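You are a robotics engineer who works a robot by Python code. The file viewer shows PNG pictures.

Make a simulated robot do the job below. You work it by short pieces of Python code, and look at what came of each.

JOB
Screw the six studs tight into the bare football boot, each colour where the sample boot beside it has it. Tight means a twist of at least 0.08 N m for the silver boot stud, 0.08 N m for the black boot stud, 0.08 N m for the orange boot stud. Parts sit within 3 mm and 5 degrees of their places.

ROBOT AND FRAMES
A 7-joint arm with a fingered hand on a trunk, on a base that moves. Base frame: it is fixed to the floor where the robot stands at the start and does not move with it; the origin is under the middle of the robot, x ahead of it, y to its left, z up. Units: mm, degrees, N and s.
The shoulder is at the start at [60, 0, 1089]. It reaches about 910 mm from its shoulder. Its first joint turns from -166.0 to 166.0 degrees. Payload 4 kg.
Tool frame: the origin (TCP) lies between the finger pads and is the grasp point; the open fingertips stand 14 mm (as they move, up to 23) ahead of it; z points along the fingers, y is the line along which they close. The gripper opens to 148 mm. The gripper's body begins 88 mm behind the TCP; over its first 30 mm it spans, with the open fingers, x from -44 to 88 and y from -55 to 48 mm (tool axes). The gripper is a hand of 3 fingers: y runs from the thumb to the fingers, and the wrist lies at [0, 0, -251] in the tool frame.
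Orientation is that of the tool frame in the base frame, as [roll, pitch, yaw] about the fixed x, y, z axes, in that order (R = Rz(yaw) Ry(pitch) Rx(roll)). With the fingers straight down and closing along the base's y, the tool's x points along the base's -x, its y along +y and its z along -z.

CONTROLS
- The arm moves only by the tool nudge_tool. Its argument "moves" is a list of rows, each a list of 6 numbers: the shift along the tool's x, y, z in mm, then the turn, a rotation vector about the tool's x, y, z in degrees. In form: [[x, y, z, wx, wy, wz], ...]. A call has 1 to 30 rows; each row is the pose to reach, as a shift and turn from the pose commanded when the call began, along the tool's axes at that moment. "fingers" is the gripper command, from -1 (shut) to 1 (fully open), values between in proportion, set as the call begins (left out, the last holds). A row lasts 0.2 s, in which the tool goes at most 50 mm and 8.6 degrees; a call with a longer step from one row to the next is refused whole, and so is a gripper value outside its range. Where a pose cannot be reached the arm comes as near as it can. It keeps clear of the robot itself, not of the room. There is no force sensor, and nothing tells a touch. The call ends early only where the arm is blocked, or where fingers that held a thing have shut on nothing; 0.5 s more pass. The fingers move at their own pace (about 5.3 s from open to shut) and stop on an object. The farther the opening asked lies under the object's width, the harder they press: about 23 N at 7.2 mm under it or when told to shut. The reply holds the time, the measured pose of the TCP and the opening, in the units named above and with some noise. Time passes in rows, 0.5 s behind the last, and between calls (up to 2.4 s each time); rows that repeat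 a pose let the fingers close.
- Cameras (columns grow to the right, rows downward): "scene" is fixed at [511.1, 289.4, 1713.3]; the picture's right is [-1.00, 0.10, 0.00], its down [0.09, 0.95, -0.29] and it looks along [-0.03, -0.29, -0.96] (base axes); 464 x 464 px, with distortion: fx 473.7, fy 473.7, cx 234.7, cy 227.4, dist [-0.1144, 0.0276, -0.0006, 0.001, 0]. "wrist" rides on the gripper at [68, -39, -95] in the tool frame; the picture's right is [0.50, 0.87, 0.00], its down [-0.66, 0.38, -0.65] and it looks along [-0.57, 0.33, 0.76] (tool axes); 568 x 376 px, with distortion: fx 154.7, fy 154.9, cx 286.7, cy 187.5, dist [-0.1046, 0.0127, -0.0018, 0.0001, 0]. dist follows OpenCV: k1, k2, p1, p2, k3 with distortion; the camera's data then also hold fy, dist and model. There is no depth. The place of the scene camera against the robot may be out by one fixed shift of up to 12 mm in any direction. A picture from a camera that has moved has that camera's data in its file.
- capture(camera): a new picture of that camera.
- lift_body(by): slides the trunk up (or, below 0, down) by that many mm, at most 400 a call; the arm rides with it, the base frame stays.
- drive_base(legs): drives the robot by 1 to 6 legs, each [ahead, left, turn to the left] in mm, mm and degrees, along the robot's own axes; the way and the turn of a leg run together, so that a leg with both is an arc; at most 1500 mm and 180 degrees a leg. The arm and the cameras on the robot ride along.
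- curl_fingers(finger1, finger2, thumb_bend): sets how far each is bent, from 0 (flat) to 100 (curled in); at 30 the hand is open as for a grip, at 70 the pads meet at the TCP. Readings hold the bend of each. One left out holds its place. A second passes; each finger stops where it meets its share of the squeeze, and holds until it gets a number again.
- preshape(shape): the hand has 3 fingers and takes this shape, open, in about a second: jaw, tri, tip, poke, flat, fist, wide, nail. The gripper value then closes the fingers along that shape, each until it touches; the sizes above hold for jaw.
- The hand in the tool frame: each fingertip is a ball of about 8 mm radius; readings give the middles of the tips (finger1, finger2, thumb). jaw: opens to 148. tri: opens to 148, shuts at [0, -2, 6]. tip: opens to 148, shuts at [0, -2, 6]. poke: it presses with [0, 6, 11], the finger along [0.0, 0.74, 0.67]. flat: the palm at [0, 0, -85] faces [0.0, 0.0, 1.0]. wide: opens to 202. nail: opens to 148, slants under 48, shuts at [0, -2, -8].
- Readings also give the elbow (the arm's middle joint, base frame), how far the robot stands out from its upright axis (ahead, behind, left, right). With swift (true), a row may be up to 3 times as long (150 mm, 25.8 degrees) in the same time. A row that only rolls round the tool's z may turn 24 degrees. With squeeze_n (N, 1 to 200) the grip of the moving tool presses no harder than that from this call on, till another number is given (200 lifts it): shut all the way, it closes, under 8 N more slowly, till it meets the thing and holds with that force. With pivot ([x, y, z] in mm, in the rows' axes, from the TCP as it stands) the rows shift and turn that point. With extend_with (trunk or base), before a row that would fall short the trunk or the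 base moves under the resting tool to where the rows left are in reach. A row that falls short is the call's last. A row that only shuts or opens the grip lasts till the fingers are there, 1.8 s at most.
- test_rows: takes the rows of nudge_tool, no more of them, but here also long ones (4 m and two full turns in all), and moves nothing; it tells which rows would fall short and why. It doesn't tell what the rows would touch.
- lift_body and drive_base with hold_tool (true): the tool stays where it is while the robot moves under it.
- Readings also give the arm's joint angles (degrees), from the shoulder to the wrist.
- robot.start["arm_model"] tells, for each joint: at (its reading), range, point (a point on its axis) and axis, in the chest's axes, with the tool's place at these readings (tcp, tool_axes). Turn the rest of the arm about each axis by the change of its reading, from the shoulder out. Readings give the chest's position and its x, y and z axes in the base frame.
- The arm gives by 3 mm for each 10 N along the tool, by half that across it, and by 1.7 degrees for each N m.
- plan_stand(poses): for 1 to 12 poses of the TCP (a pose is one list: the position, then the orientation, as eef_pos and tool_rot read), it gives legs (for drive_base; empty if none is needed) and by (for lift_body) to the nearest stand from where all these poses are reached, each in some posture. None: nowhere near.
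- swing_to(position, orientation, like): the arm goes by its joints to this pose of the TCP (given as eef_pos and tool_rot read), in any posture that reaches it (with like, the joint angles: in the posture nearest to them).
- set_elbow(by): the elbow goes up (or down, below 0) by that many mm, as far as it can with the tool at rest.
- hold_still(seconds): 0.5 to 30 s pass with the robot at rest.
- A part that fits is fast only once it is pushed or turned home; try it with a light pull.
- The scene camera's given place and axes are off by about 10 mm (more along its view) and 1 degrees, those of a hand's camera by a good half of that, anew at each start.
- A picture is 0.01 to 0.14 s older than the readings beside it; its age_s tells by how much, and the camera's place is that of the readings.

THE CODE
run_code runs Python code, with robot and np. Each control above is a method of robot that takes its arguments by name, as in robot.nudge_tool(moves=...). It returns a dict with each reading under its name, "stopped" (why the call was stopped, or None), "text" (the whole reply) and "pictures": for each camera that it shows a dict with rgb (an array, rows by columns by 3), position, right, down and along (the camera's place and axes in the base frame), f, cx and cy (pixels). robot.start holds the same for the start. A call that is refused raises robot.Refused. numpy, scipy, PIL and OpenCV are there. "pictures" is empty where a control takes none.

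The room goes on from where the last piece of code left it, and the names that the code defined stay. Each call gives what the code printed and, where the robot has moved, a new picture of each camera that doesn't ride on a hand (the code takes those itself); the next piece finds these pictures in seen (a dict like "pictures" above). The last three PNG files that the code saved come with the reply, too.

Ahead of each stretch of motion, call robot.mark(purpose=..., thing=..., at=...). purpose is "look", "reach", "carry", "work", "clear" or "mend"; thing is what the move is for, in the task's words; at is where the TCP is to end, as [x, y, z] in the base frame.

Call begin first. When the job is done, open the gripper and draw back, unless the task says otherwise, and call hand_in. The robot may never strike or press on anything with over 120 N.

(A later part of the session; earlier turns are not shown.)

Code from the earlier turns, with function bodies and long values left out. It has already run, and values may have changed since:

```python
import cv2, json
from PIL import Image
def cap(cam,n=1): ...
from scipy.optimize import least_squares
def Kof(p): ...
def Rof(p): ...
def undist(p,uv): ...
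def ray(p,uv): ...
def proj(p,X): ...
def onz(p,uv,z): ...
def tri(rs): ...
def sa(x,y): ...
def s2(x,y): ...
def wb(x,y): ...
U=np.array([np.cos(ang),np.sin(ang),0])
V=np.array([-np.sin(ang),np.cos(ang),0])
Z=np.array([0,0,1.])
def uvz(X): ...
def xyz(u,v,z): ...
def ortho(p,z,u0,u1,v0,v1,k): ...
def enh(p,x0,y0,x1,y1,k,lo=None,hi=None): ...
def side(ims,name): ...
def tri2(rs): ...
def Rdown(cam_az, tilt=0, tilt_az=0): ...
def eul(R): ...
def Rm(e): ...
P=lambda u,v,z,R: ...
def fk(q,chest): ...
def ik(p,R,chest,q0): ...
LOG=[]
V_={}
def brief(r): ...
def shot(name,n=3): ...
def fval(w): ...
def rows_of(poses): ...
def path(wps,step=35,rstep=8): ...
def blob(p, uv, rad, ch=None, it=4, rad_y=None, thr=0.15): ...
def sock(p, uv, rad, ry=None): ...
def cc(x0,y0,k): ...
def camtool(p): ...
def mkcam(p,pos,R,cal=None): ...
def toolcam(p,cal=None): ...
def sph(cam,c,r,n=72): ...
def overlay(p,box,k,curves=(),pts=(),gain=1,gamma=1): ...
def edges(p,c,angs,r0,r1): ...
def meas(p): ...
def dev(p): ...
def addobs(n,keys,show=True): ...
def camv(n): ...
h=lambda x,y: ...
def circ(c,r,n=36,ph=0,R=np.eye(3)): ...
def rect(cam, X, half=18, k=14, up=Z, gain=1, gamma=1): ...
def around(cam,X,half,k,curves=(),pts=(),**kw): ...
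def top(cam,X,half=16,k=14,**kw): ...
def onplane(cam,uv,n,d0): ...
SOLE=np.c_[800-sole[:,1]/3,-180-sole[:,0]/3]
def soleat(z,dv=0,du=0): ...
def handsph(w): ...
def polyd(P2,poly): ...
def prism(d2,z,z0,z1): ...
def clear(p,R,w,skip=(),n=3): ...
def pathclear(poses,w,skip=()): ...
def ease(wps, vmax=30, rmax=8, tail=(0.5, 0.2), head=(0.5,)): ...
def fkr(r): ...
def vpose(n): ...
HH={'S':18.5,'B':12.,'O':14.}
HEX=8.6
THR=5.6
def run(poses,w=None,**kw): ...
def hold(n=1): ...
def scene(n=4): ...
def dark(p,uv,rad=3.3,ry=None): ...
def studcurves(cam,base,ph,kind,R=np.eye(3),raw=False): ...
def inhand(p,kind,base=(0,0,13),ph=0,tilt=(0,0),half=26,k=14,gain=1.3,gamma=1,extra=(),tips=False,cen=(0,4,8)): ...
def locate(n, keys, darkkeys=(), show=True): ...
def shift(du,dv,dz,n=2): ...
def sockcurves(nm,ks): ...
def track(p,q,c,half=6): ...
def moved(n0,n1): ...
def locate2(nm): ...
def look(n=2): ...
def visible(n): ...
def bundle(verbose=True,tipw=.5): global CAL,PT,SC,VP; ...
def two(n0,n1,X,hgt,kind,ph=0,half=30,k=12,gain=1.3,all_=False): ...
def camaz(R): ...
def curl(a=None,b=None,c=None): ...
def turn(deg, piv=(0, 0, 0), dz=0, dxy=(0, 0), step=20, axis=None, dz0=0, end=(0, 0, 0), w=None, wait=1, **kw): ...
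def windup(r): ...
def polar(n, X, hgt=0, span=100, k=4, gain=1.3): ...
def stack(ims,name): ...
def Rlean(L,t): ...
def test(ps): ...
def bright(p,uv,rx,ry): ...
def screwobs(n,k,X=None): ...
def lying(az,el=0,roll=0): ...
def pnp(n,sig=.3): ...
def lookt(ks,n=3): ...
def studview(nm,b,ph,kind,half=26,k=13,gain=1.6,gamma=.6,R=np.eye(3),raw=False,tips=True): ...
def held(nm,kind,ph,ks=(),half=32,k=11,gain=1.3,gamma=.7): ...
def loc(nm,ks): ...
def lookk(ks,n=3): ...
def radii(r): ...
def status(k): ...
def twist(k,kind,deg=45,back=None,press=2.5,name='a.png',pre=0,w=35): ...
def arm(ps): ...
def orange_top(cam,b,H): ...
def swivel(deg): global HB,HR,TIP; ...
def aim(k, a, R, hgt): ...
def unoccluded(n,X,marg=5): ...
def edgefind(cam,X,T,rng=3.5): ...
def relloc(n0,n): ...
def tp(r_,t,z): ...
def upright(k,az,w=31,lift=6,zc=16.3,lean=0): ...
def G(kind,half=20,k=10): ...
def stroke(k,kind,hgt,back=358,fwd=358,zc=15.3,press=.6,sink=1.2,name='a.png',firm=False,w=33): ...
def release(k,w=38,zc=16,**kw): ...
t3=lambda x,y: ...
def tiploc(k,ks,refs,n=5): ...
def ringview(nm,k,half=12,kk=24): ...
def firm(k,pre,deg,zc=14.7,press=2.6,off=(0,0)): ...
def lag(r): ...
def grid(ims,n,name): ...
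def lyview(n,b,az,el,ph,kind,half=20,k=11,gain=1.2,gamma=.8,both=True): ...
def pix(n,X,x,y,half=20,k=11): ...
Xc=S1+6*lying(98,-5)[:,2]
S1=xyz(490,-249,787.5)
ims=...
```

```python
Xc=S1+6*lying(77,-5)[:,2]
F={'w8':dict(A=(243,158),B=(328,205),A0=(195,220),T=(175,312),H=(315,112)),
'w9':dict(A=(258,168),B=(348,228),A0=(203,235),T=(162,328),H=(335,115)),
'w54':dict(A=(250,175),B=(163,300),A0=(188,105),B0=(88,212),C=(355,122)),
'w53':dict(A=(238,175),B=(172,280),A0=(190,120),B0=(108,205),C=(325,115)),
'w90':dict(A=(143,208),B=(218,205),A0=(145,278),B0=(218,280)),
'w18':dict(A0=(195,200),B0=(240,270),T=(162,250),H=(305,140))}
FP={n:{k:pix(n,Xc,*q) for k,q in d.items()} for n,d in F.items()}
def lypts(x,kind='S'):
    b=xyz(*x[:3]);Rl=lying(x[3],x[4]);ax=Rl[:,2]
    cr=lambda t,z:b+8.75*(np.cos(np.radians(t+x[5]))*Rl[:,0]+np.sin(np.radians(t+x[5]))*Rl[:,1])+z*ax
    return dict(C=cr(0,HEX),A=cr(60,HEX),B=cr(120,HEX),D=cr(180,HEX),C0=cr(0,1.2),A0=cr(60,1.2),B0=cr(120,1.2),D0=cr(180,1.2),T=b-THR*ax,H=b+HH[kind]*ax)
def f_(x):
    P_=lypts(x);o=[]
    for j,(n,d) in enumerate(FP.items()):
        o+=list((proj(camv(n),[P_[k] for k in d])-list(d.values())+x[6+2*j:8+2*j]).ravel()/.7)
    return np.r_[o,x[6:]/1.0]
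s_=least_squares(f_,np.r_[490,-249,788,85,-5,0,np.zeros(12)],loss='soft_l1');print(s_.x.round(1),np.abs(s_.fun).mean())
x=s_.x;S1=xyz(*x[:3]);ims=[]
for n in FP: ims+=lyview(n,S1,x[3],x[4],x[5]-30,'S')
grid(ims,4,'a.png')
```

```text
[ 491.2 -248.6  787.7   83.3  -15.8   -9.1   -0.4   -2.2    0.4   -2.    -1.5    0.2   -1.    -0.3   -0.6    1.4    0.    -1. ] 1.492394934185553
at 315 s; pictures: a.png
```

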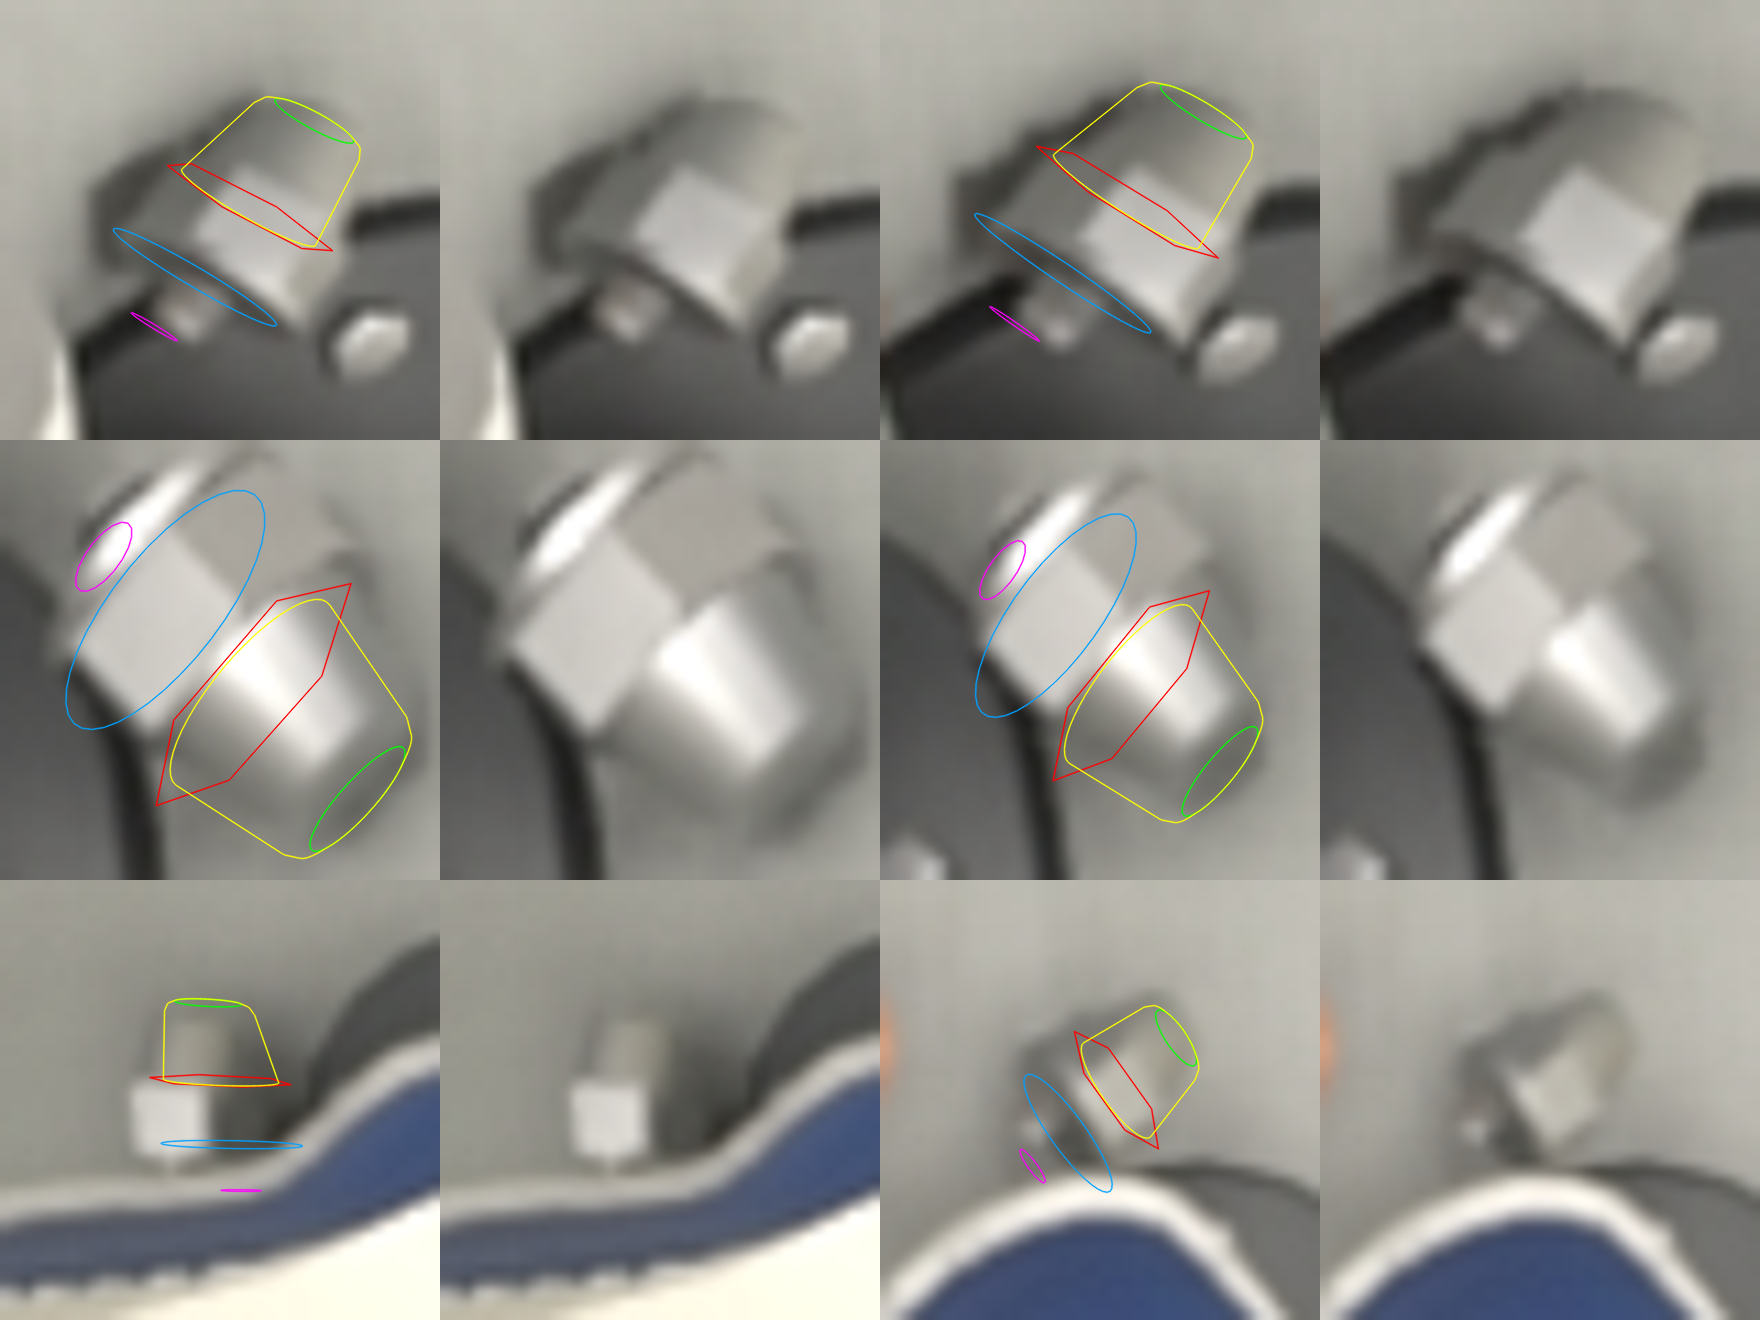

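```python
for n in ('w8','w9'):
    d=FP[n];FP[n]=dict(C=d['A'],A=d['B'],C0=d['A0'],T=d['T'],H=d['H'])
s_=least_squares(f_,np.r_[490,-249,788,85,-5,0,np.zeros(12)],loss='soft_l1');print(s_.x.round(1),np.abs(s_.fun).mean())
x=s_.x;S1=xyz(*x[:3]);S1x=x[:6].copy();ims=[]
for n in FP: ims+=lyview(n,S1,x[3],x[4],x[5]-30,'S')
grid(ims,4,'b.png')
```

```text
[ 488.4 -247.6  791.    77.4  -21.5   14.     0.3   -0.3    0.6   -0.3   -0.2    0.1   -0.    -0.7    0.     1.8    0.    -0.6] 0.5396818820950308
at 315 s; pictures: b.png
```

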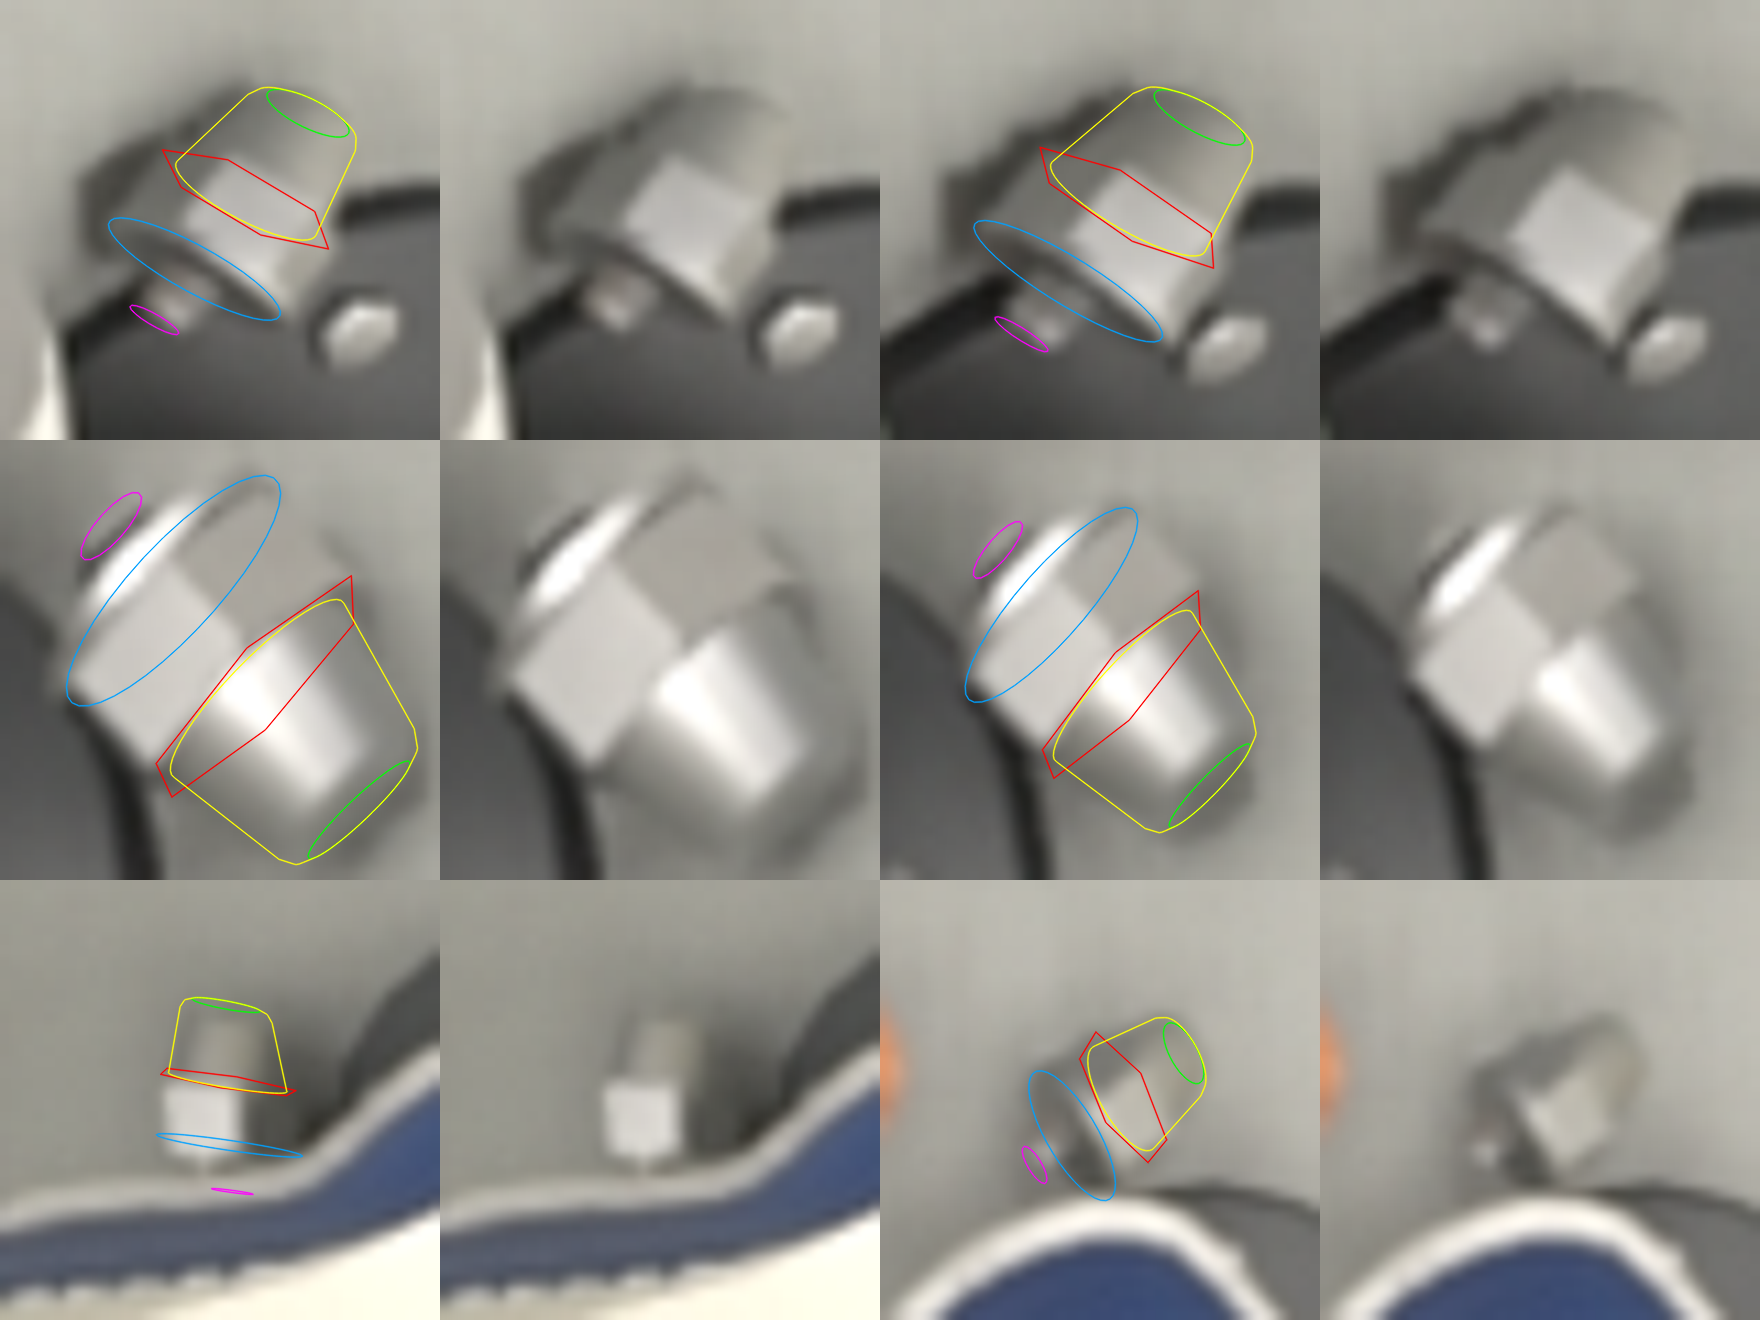

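```python
ims=[]
dc=(PT['bFL']+PT['bFR']+PT['bRL'])/3;dc=(PT['bFR']+PT['bRL'])/2;print(uvz(dc))
for n in ('w9','w54','w72','w73'):
    cam=camv(n);cs=[(proj(cam,circ(xyz(538.2,-270.4,z),r_,72)),col) for z,r_,col in((779,45,(255,0,0)),(787,45,(0,255,0)))]+[(proj(cam,circ(PT[k],4,24)),(0,255,255)) for k in('bFL','bFR','bRL')]
    ims.append(around(cam,xyz(520,-255,787),50,9,cs,gain=1.5,gamma=.6))
grid(ims,2,'a.png')
```

```text
[ 538.34 -270.4   789.95]
at 315 s; pictures: a.png
```

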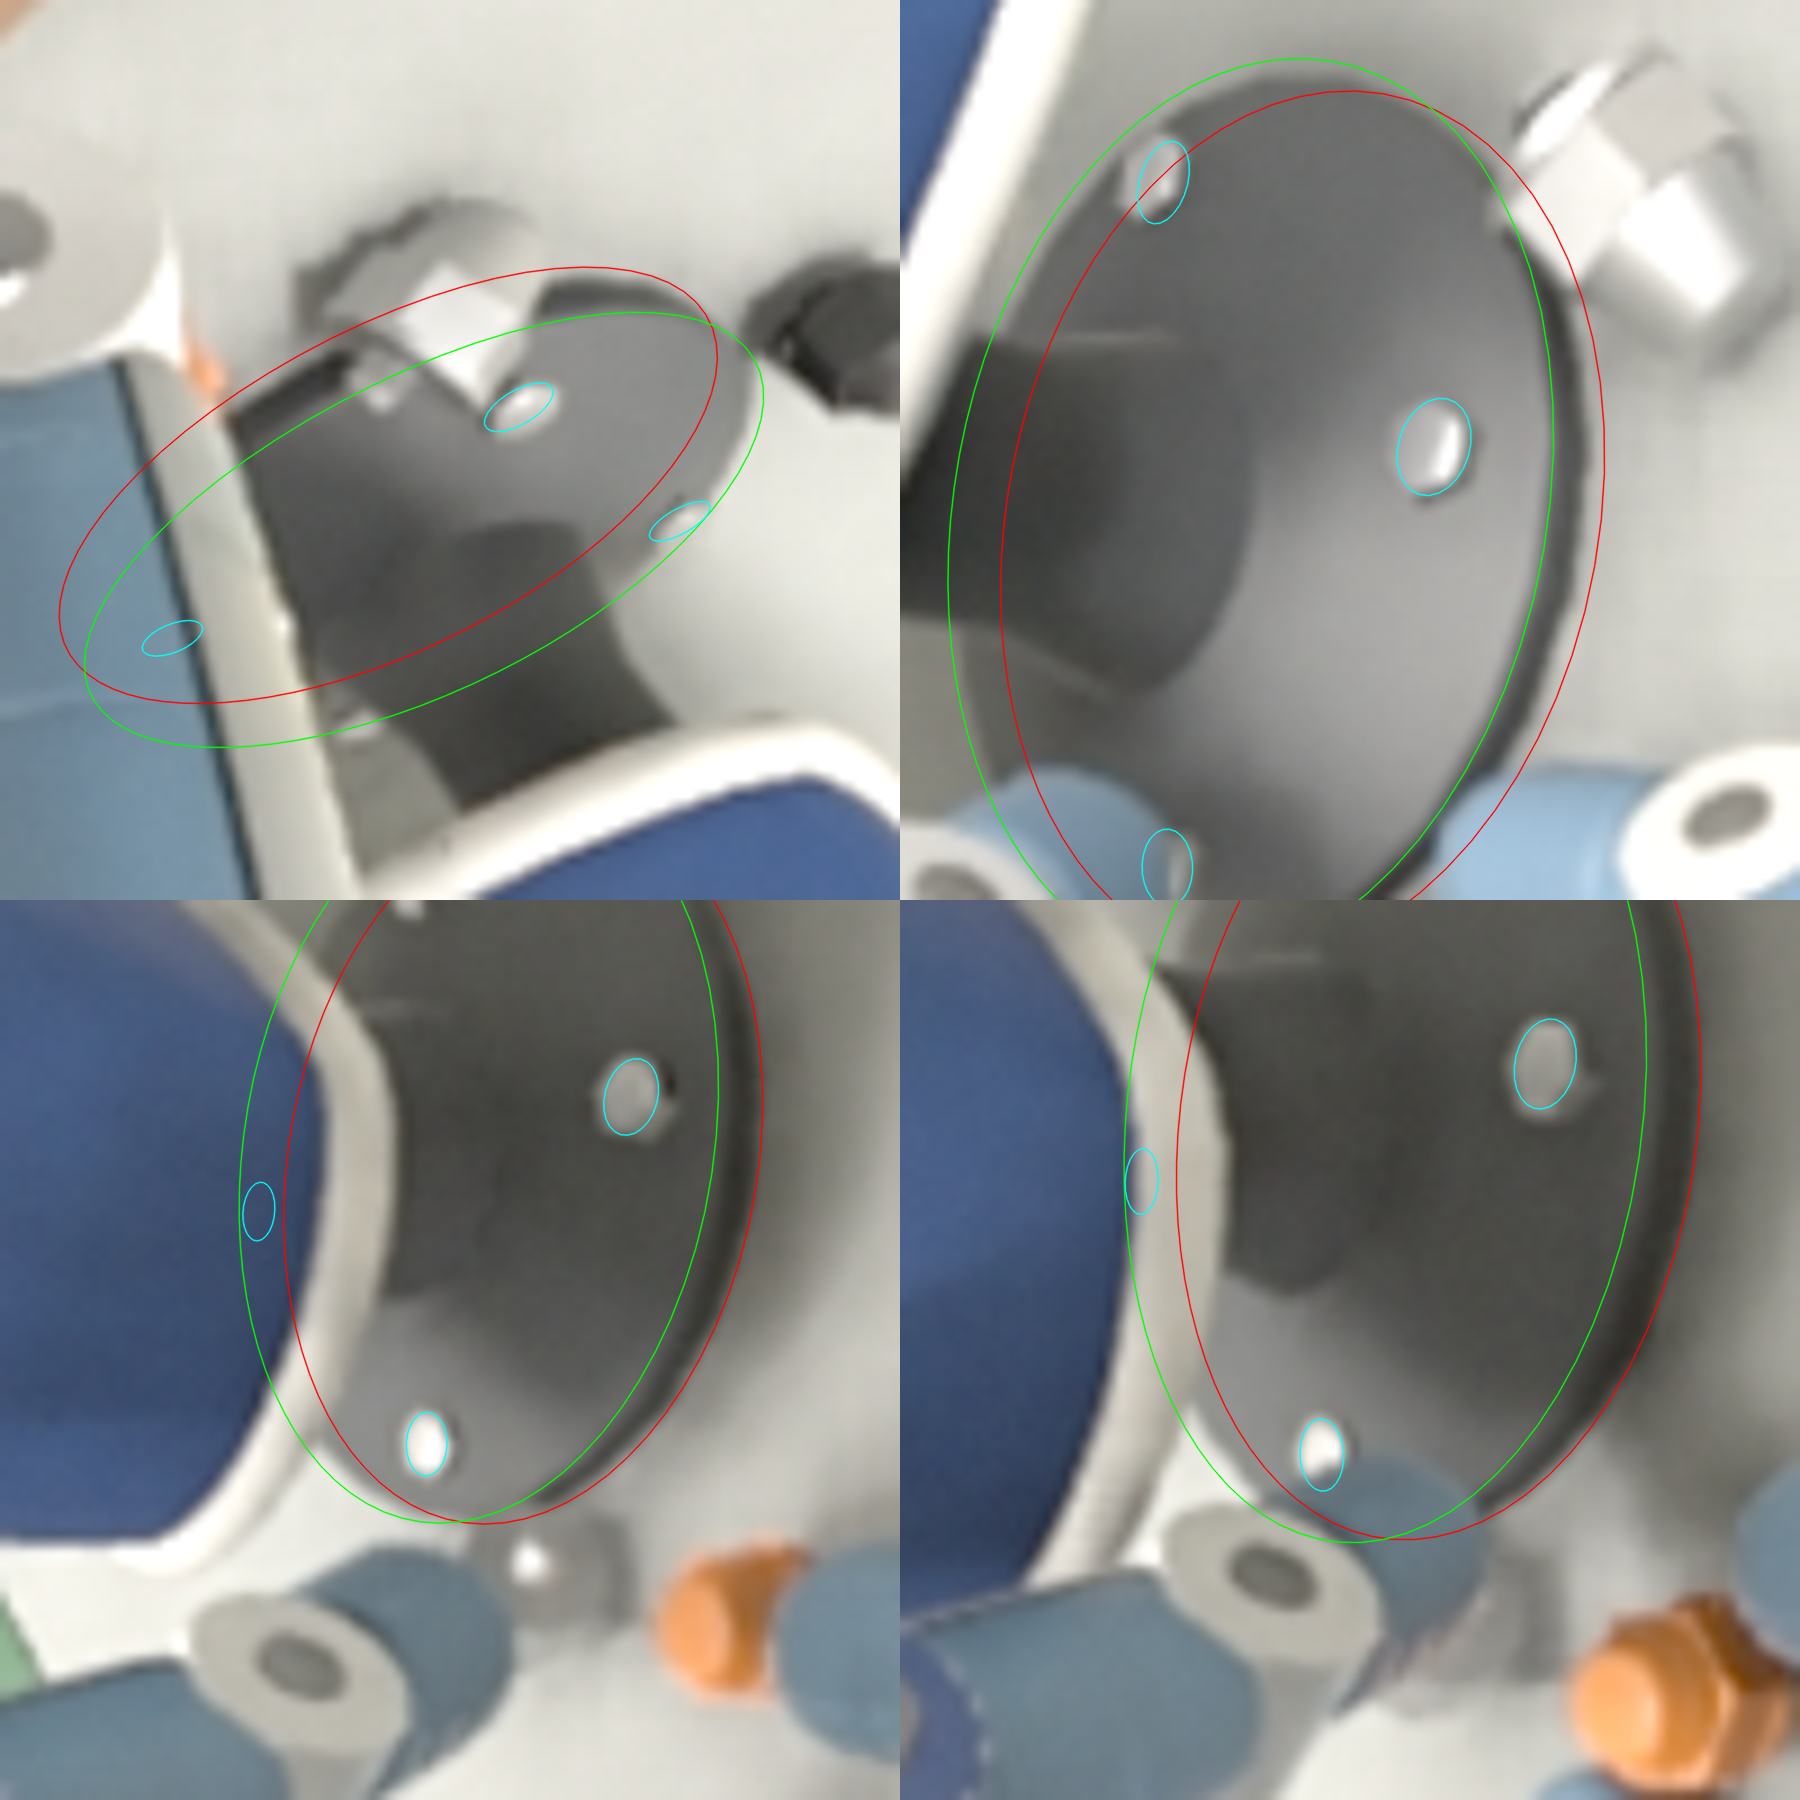

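```python
for i,r in enumerate(LOG[:36]):
    print(i,r['time_s'],'cmd' if 'cmd' in r else '---',uvz(np.array(r['eef_pos'])).round(),r['grip_width'],r['bend'],r['fingertips'],radii(r).round(1))
print(LOG[-1]['text'])
for r in LOG:
    if 'cmd' not in r: print(repr(r['text'][:200]))
```

```text
0 1.2 --- [ 297. -308. 1100.] 148.0 [30.0, 30.0, 30.0] [[70.9, 41.1, 5.8], [-71.0, 40.7, 5.9], [-0.3, -82.0, 5.9]] [82.  81.8 82. ]
1 3.6 cmd [ 395. -360.  965.] 43.2 [61.0, 61.0, 58.0] [[21.8, 13.1, 4.8], [-22.2, 12.8, 5.0], [-0.2, -28.7, 4.9]] [25.4 25.6 28.7]
2 5.0 cmd [ 426. -373.  861.] 44.2 [59.0, 59.0, 58.0] [[25.3, 15.4, 6.0], [-24.8, 14.4, 6.1], [0.6, -29.5, 5.8]] [29.6 28.7 29.5]
3 6.5 cmd [ 441. -377.  822.] 29.7 [62.0, 62.0, 62.0] [[19.9, 10.9, 5.9], [-20.0, 11.4, 5.5], [-0.3, -22.6, 6.0]] [22.7 23.  22.6]
4 7.7 cmd [ 444. -380.  795.] 25.0 [63.0, 63.0, 63.0] [[18.2, 9.4, 6.4], [-18.0, 9.8, 6.2], [0.3, -20.4, 5.9]] [20.5 20.5 20.4]
5 8.9 cmd [ 444. -379.  795.] 15.6 [67.0, 67.0, 65.0] [[11.4, 7.3, 6.4], [-12.1, 6.7, 6.2], [0.3, -15.8, 4.9]] [13.5 13.8 15.8]
6 11.4 cmd [ 505. -296.  971.] 0.1 [70.0, 70.0, 70.0] [[7.6, 4.5, 7.1], [-7.3, 4.3, 6.6], [0.2, -8.9, 6.1]] [8.8 8.5 8.9]
7 14.9 cmd [ 363. -286.  822.] 27.2 [63.0, 63.0, 63.0] [[17.7, 11.0, 6.4], [-17.9, 10.8, 6.6], [0.1, -21.2, 6.0]] [20.8 20.9 21.2]
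8 16.5 cmd [ 363. -287.  796.] 27.2 [64.0, 63.0, 63.0] [[18.0, 8.4, 4.7], [-18.3, 9.8, 3.9], [0.1, -21.2, 6.0]] [19.9 20.8 21.2]
9 17.8 cmd [ 363. -287.  796.] 19.1 [67.0, 67.0, 66.0] [[14.0, 4.9, 5.1], [-15.3, 5.7, 5.0], [0.1, -10.9, 2.6]] [14.8 16.3 10.9]
10 18.9 cmd [ 358. -287.  798.] 18.9 [67.0, 67.0, 66.0] [[14.4, 5.0, 4.5], [-14.8, 6.1, 5.4], [0.1, -10.9, 2.6]] [15.2 16.  10.9]
11 20.9 --- [ 359. -287.  797.] 18.9 [67.0, 67.0, 66.0] [[13.6, 5.2, 5.6], [-14.8, 6.1, 5.4], [0.1, -10.9, 2.6]] [14.6 16.  10.9]
12 25.0 cmd [ 519. -291.  962.] 18.3 [67.0, 67.0, 66.0] [[13.6, 5.2, 5.6], [-14.8, 6.1, 5.4], [0.1, -10.9, 2.6]] [14.6 16.  10.9]
13 26.2 cmd [ 517. -293.  947.] 18.3 [67.0, 67.0, 66.0] [[13.6, 5.2, 5.6], [-14.8, 6.1, 5.4], [0.1, -10.9, 2.6]] [14.6 16.  10.9]
14 26.9 cmd [ 516. -294.  947.] 18.2 [67.0, 67.0, 66.0] [[14.1, 4.8, 5.2], [-14.8, 6.1, 5.4], [0.1, -10.9, 2.6]] [14.9 16.  10.9]
15 27.8 cmd [ 516. -295.  944.] 18.7 [67.0, 67.0, 66.0] [[14.1, 4.8, 5.2], [-14.8, 6.1, 5.4], [0.1, -10.9, 2.6]] [14.9 16.  10.9]
16 28.5 cmd [ 516. -295.  943.] 18.6 [67.0, 67.0, 66.0] [[14.1, 4.8, 5.2], [-14.8, 6.1, 5.4], [0.1, -10.9, 2.6]] [14.9 16.  10.9]
17 30.1 cmd [ 510. -291.  944.] 18.5 [67.0, 66.0, 66.0] [[13.8, 4.5, 4.3], [-14.0, 7.5, 4.0], [0.1, -10.9, 2.6]] [14.5 15.9 10.9]
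18 32.1 cmd [ 515. -284.  944.] 18.5 [67.0, 67.0, 66.0] [[13.6, 2.3, 4.0], [-14.0, 7.5, 4.0], [0.1, -10.9, 2.6]] [13.8 15.9 10.9]
19 34.0 cmd [ 517. -293.  943.] 19.1 [67.0, 67.0, 66.0] [[13.7, 4.0, 3.9], [-13.4, 6.5, 4.4], [0.1, -10.9, 2.6]] [14.3 14.9 10.9]
20 35.3 cmd [ 518. -294.  947.] 18.7 [67.0, 66.0, 66.0] [[13.7, 4.0, 3.9], [-14.1, 5.4, 4.2], [0.1, -10.9, 2.6]] [14.3 15.1 10.9]
21 36.2 cmd [ 517. -293.  944.] 18.6 [67.0, 66.0, 66.0] [[13.7, 4.0, 3.9], [-14.9, 6.9, 5.5], [0.1, -10.9, 2.6]] [14.3 16.4 10.9]
22 36.9 cmd [ 516. -294.  944.] 22.1 [67.0, 65.0, 65.0] [[15.2, 4.1, 4.1], [-15.3, 6.6, 5.2], [-0.4, -12.9, 3.6]] [15.7 16.7 12.9]
23 38.0 cmd [ 515. -294.  944.] 35.9 [60.0, 59.0, 61.0] [[21.5, 15.2, 6.0], [-22.9, 14.4, 6.2], [0.0, -24.0, 5.7]] [26.3 27.1 24. ]
24 40.7 cmd [ 516. -288.  946.] 33.9 [61.0, 61.0, 60.0] [[21.6, 12.3, 5.7], [-21.9, 11.2, 6.8], [0.0, -24.6, 6.0]] [24.9 24.6 24.6]
25 42.8 cmd [ 515. -289.  946.] 33.9 [61.0, 61.0, 60.0] [[21.6, 12.3, 5.7], [-21.9, 11.2, 6.8], [0.0, -24.6, 6.0]] [24.9 24.6 24.6]
26 44.0 --- [ 515. -290.  947.] 12.0 [65.0, 63.0, 67.0] [[14.2, 7.9, 6.9], [-17.8, 10.4, 8.0], [0.2, -14.6, 7.4]] [16.2 20.6 14.6]
27 45.3 --- [ 514. -289.  947.] 10.6 [65.0, 65.0, 68.0] [[12.6, 7.8, 8.4], [-13.7, 7.6, 7.6], [0.0, -14.6, 7.1]] [14.8 15.7 14.6]
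28 47.8 cmd [ 513. -288.  949.] 7.7 [65.0, 64.0, 68.0] [[14.6, 3.4, 9.0], [-13.9, 9.2, 8.2], [0.0, -12.7, 7.0]] [15.  16.7 12.7]
29 50.6 cmd [ 514. -292.  947.] 11.3 [62.0, 64.0, 68.0] [[20.0, 1.4, 10.2], [-15.4, 10.3, 8.4], [-0.5, -12.7, 6.8]] [20.  18.5 12.7]
30 52.1 cmd [ 514. -289.  948.] 31.2 [61.0, 61.0, 62.0] [[21.1, 11.9, 6.2], [-21.1, 11.7, 5.4], [0.2, -24.2, 5.6]] [24.2 24.1 24.2]
31 55.9 cmd [ 514. -289.  946.] 31.1 [62.0, 61.0, 62.0] [[21.1, 11.9, 6.2], [-21.1, 11.7, 5.4], [0.2, -24.2, 5.6]] [24.2 24.1 24.2]
32 58.0 cmd [ 515. -288.  946.] 12.3 [67.0, 67.0, 66.0] [[12.2, 7.2, 5.6], [-11.2, 7.7, 5.4], [0.0, -14.2, 6.2]] [14.2 13.6 14.2]
33 62.1 cmd [ 516. -290.  946.] 11.5 [67.0, 67.0, 67.0] [[12.2, 7.2, 5.6], [-11.2, 7.7, 5.4], [0.6, -11.9, 6.8]] [14.2 13.6 11.9]
34 67.0 cmd [ 515. -291.  947.] 29.0 [63.0, 62.0, 62.0] [[18.8, 11.3, 6.0], [-19.1, 11.3, 5.5], [0.3, -21.6, 6.0]] [21.9 22.2 21.6]
35 72.2 cmd [ 515. -289.  949.] 15.4 [70.0, 70.0, 66.0] [[10.1, 3.5, 4.1], [-9.2, 5.9, 4.1], [-0.4, -10.7, 4.3]] [10.7 10.9 10.7]
time_s: 314.7
eef_pos: [656.8, 205.3, 948.5]
tool_rot: [-179.7, -0.1, -15.3]
grip_width: 37.5
shape: jaw
bend: [60.0, 61.0, 60.0]
fingertips: [[23.9, 12.8, 4.6], [-20.2, 16.2, 4.9], [0.1, -26.5, 6.4]]
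joint angles: [-45.7, 49.3, -49.5, 79.9, 38.7, 68.3, 97.5]
elbow: [347.2, 223.9, 1290.1]
joints allow a turn about the tool's z of: [80.0, -330.0]
trunk travel left (down, up): [-525.0, 65.0]
robot x, y, heading: [76.1, 51.0, 0.1]
stands out: [685.0, 334.0, 325.0, 286.0]
chest position: [76.7, 49.2, 1089.7]
chest axes: [[1.0, 0.0019, -0.0001], [-0.0019, 1.0, -0.0001], [0.0001, 0.0001, 1.0]]
'time_s: 1.2\neef_pos: [424.0, -57.6, 1099.5]\ntool_rot: [-180.0, -0.1, -179.9]\ngrip_width: 148.0\nshape: jaw\nbend: [30.0, 30.0, 30.0]\nfingertips: [[70.9, 41.1, 5.8], [-71.0, 40.7, 5.9], [-0.3, -82.0, 5.9'
'time_s: 20.9\neef_pos: [459.0, -2.3, 797.4]\ntool_rot: [179.9, -0.1, 125.0]\ngrip_width: 18.9\nshape: jaw\nbend: [67.0, 67.0, 66.0]\nfingertips: [[13.6, 5.2, 5.6], [-14.8, 6.1, 5.4], [0.1, -10.9, 2.6]]\njoin'
'time_s: 44.0\neef_pos: [583.7, 92.4, 946.7]\ntool_rot: [180.0, -0.1, -123.7]\ngrip_width: 12.0\nshape: fingers\nbend: [65.0, 63.0, 67.0]\nfingertips: [[14.2, 7.9, 6.9], [-17.8, 10.4, 8.0], [0.2, -14.6, 7.4]'
'time_s: 45.3\neef_pos: [582.6, 92.5, 947.2]\ntool_rot: [180.0, -0.2, -123.7]\ngrip_width: 10.6\nshape: fingers\nbend: [65.0, 65.0, 68.0]\nfingertips: [[12.6, 7.8, 8.4], [-13.7, 7.6, 7.6], [0.0, -14.6, 7.1]]'
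at 315 s; pictures: none, as the robot has not moved
```

```python
for i in range(53,59): print(i,LOG[i]['joint angles'],uvz(LOG[i]['cmd'][0]).round(),round(camaz(LOG[i]['cmd'][1])))
def Rpinch(az,el,inc,alpha):
    Rl=lying(az,el);xl,yl,ax=Rl.T;i=np.radians(inc);al=np.radians(alpha)
    x=np.cos(i)*xl-np.sin(i)*yl;n=np.cos(i)*yl+np.sin(i)*xl;z=-(np.cos(al)*ax+np.sin(al)*n)
    return np.array([x,np.cross(z,x),z]).T
Rl=lying(*S1x[3:5]);ax=Rl[:,2]
for inc in (14,18):
  for alpha in (54,59,64):
    Rg=Rpinch(S1x[3],S1x[4],inc,alpha);n_=np.cross(ax,Rg[:,0])
    c=S1+4.6*ax+2.2*n_;pg=c-Rg@np.array([0,9.3,5.7])
    print(inc,alpha,clear(pg,Rg,27,skip=('S1',),n=4),[uvz(pg+Rg@np.array(t)).round(1) for t in([18.6,10.7,6],[-18.6,10.7,6],[16,9.3,5.7],[-16,9.3,5.7])])
    print('     thumb open',clear(pg+xyz(-8,8,12),Rg,[19,19,148],skip=('S1',),n=3),uvz(pg-251*Rg[:,2]).round())
```

```text
53 [-45.1, 36.0, -52.9, 104.8, 34.1, 56.7, -21.9] [ 514. -290.  946.] 81
54 [-79.4, 61.7, -44.2, 111.9, -18.6, 28.4, -60.3] [ 554. -193.  821.] 201
55 [-79.5, 68.9, -45.4, 109.8, -19.1, 27.3, -56.9] [ 553. -217.  801.] 199
56 [-79.4, 69.0, -45.4, 109.7, -19.2, 27.2, -56.9] [ 553. -218.  801.] 199
57 [-64.8, 53.7, -48.8, 92.2, -23.2, 41.9, -78.6] [ 645. -296.  961.] 199
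58 [-65.0, 54.3, -48.9, 93.6, -23.4, 40.4, -77.5] [ 640. -298.  951.] 199
14 54 [(-1.7, 'table', 'f0 z6'), (-0.2, 'bare', 'f2 z-12'), (0.7, 'bare stand', 'f1 z6'), (21.4, 'rack', 'f0 z-44')] [array([ 471.4, -239.8,  785.8]), array([ 507.3, -244.4,  794.2]), array([ 473.5, -240.6,  787.7]), array([ 504.5, -244.6,  794.9])]
     thumb open [(12.7, 'table', 'f0 z6'), (14.3, 'bare', 'f2 z-3'), (17.0, 'bare stand', 'f1 z6')] [484. -27. 931.]
14 59 [(-1.8, 'bare', 'f2 z-12'), (-1.7, 'table', 'f0 z6'), (0.7, 'bare stand', 'f1 z6'), (20.4, 'rack', 'f0 z-44')] [array([ 471.4, -239.7,  785.9]), array([ 507.3, -244.3,  794.2]), array([ 473.5, -240.6,  787.7]), array([ 504.5, -244.6,  794.9])]
     thumb open [(12.7, 'table', 'f0 z6'), (13.3, 'bare', 'f2 z-12'), (17.0, 'bare stand', 'f1 z6')] [479. -40. 949.]
14 64 [(-2.1, 'bare', 'f2 z-17'), (-1.6, 'table', 'f0 z6'), (0.8, 'bare stand', 'f1 z6'), (19.9, 'rack', 'f0 z-44')] [array([ 471.4, -239.6,  785.9]), array([ 507.3, -244.2,  794.3]), array([ 473.5, -240.6,  787.7]), array([ 504.5, -244.6,  794.9])]
     thumb open [(12.6, 'bare', 'f2 z-17'), (12.6, 'table', 'f0 z6'), (16.9, 'bare stand', 'f1 z6')] [473. -54. 965.]
18 54 [(-2.9, 'table', 'f0 z6'), (1.8, 'bare stand', 'f1 z6'), (2.0, 'bare', 'f2 z-7'), (19.6, 'rack', 'f0 z-44')] [array([ 471.6, -240.3,  784.6]), array([ 507. , -243.9,  795.3]), array([ 473.6, -241. ,  786.7]), array([ 504.1, -244.1,  795.9])]
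     thumb open [(10.3, 'table', 'f0 z-44'), (16.2, 'bare', 'f1 z-7'), (18.1, 'bare stand', 'f1 z6')] [470. -25. 927.]
18 59 [(-2.9, 'table', 'f0 z6'), (0.7, 'bare', 'f2 z-12'), (1.9, 'bare stand', 'f1 z6'), (18.0, 'rack', 'f0 z-44')] [array([ 471.6, -240.2,  784.7]), array([ 507. , -243.8,  795.4]), array([ 473.6, -241. ,  786.7]), array([ 504.1, -244.1,  795.9])]
     thumb open [(11.7, 'table', 'f0 z6'), (15.1, 'bare', 'f1 z-7'), (18.0, 'bare stand', 'f1 z6')] [463. -38. 945.]
18 64 [(-2.8, 'table', 'f0 z6'), (0.4, 'bare', 'f2 z-12'), (1.9, 'bare stand', 'f1 z6'), (16.9, 'rack', 'f0 z-44')] [array([ 471.6, -240.1,  784.7]), array([ 507. , -243.7,  795.4]), array([ 473.6, -241. ,  786.7]), array([ 504.1, -244.1,  795.9])]
     thumb open [(11.6, 'table', 'f0 z6'), (14.0, 'bare', 'f1 z-12'), (18.0, 'bare stand', 'f1 z6')] [457. -52. 961.]
at 315 s; pictures: none, as the robot has not moved
```

```python
us=np.arange(474,754,2.);vs=np.arange(-324,-222,2.);zs=np.arange(824,918,2.)
UU,VV,ZZ=np.meshgrid(us,vs,zs,indexing='ij');VX=UU.reshape(-1,1)*U+VV.reshape(-1,1)*V+ZZ.reshape(-1,1)*Z
ins=polyd(np.c_[UU.ravel(),VV.ravel()],SOLE)<5
OFF=xyz(-4.2,-165,0)
def handmask(n):
    p=V_[n];tc=toolcam(p);S,_=handsph(np.clip(2*(radii(p['r'])-8),0,148));m=np.zeros((376,568),np.uint8)
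    for s in S[:54]:
        cv2.fillConvexPoly(m,cv2.convexHull(proj(tc,sph(tc,s[:3],s[3]+2.5)).round().astype(np.int32)),1)
    m[312:,150:430]=1;return m
def solemask(cam,shape):
    m=np.zeros(shape,np.uint8);Pn=np.vstack([np.linspace(a_,b_,6,endpoint=False) for a_,b_ in zip(SOLE,np.roll(SOLE,-1,0))])
    g=np.array([(u,v) for u in np.arange(478,750,1.) for v in np.arange(-320,-226,1.)]);g=g[polyd(g,SOLE)<1.5]
    for o in (0*OFF,OFF):
        for z in (930.5,926,921,916):
            X=g[:,:1]*U+g[:,1:]*V+z*Z+o;d=(X-cam['position']);ok=d@cam['along']>.35*np.linalg.norm(d,axis=1)
            if not ok.any():continue
            q=proj(cam,X[ok]).round().astype(int);ok=(q[:,0]>=0)&(q[:,0]<shape[1])&(q[:,1]>=0)&(q[:,1]<shape[0]);m[q[ok,1],q[ok,0]]=1
    return cv2.dilate(m,np.ones((5,5),np.uint8))
def bootmask(rgb):
    r_,g_,b_=np.moveaxis(rgb,2,0);m=((b_>1.3*r_+2)&(b_>1.15*g_)).astype(np.uint8)
    return cv2.morphologyEx(m,cv2.MORPH_CLOSE,np.ones((7,7),np.uint8))
votes=np.zeros(len(VX),int);idx=np.where(ins)[0];ims=[]
def carve(n):
    cam=camv(n);rgb=cam['rgb'];bm=bootmask(rgb);m=bm|solemask(cam,bm.shape)
    if n!='S': m|=handmask(n)
    m=cv2.morphologyEx(m,cv2.MORPH_CLOSE,np.ones((5,5),np.uint8));out=np.zeros(len(VX),int)
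    for o in (0*OFF,OFF):
        X=VX[idx]+o;d=X-cam['position'];ok=d@cam['along']>.58*np.linalg.norm(d,axis=1)
        q=proj(cam,X).round();ok&=(q[:,0]>=0)&(q[:,0]<m.shape[1])&(q[:,1]>=0)&(q[:,1]<m.shape[0])
        q=q[ok].astype(int);out[idx[ok]]+=m[q[:,1],q[:,0]]==0
    a_=np.clip(rgb,0,255).astype(np.uint8).copy();a_[m>0]=a_[m>0]//2+np.array([100,0,0],np.uint8);a_[bm>0]=(0,0,255)
    return out,Image.fromarray(a_)
CV={}
for n in ('w2','w3','w4','w5','w8','w9','w53','w54','w72','w73','w95','w96','w19','w56','w90','w93','w120','w101','w107','w114'):
    CV[n],im=carve(n);ims.append(im)
grid(ims,4,'a.png')
```

```text
at 315 s; pictures: none, as the robot has not moved
```

View /a.png

```text
The path /a.png does not exist. Please provide a valid path.
```

```python
grid(ims[:12],3,'b.png');grid(ims[12:],3,'c.png')
import os;print(os.getcwd())
```

```text
/workdir/runs/start0
at 315 s; pictures: b.png, c.png
```

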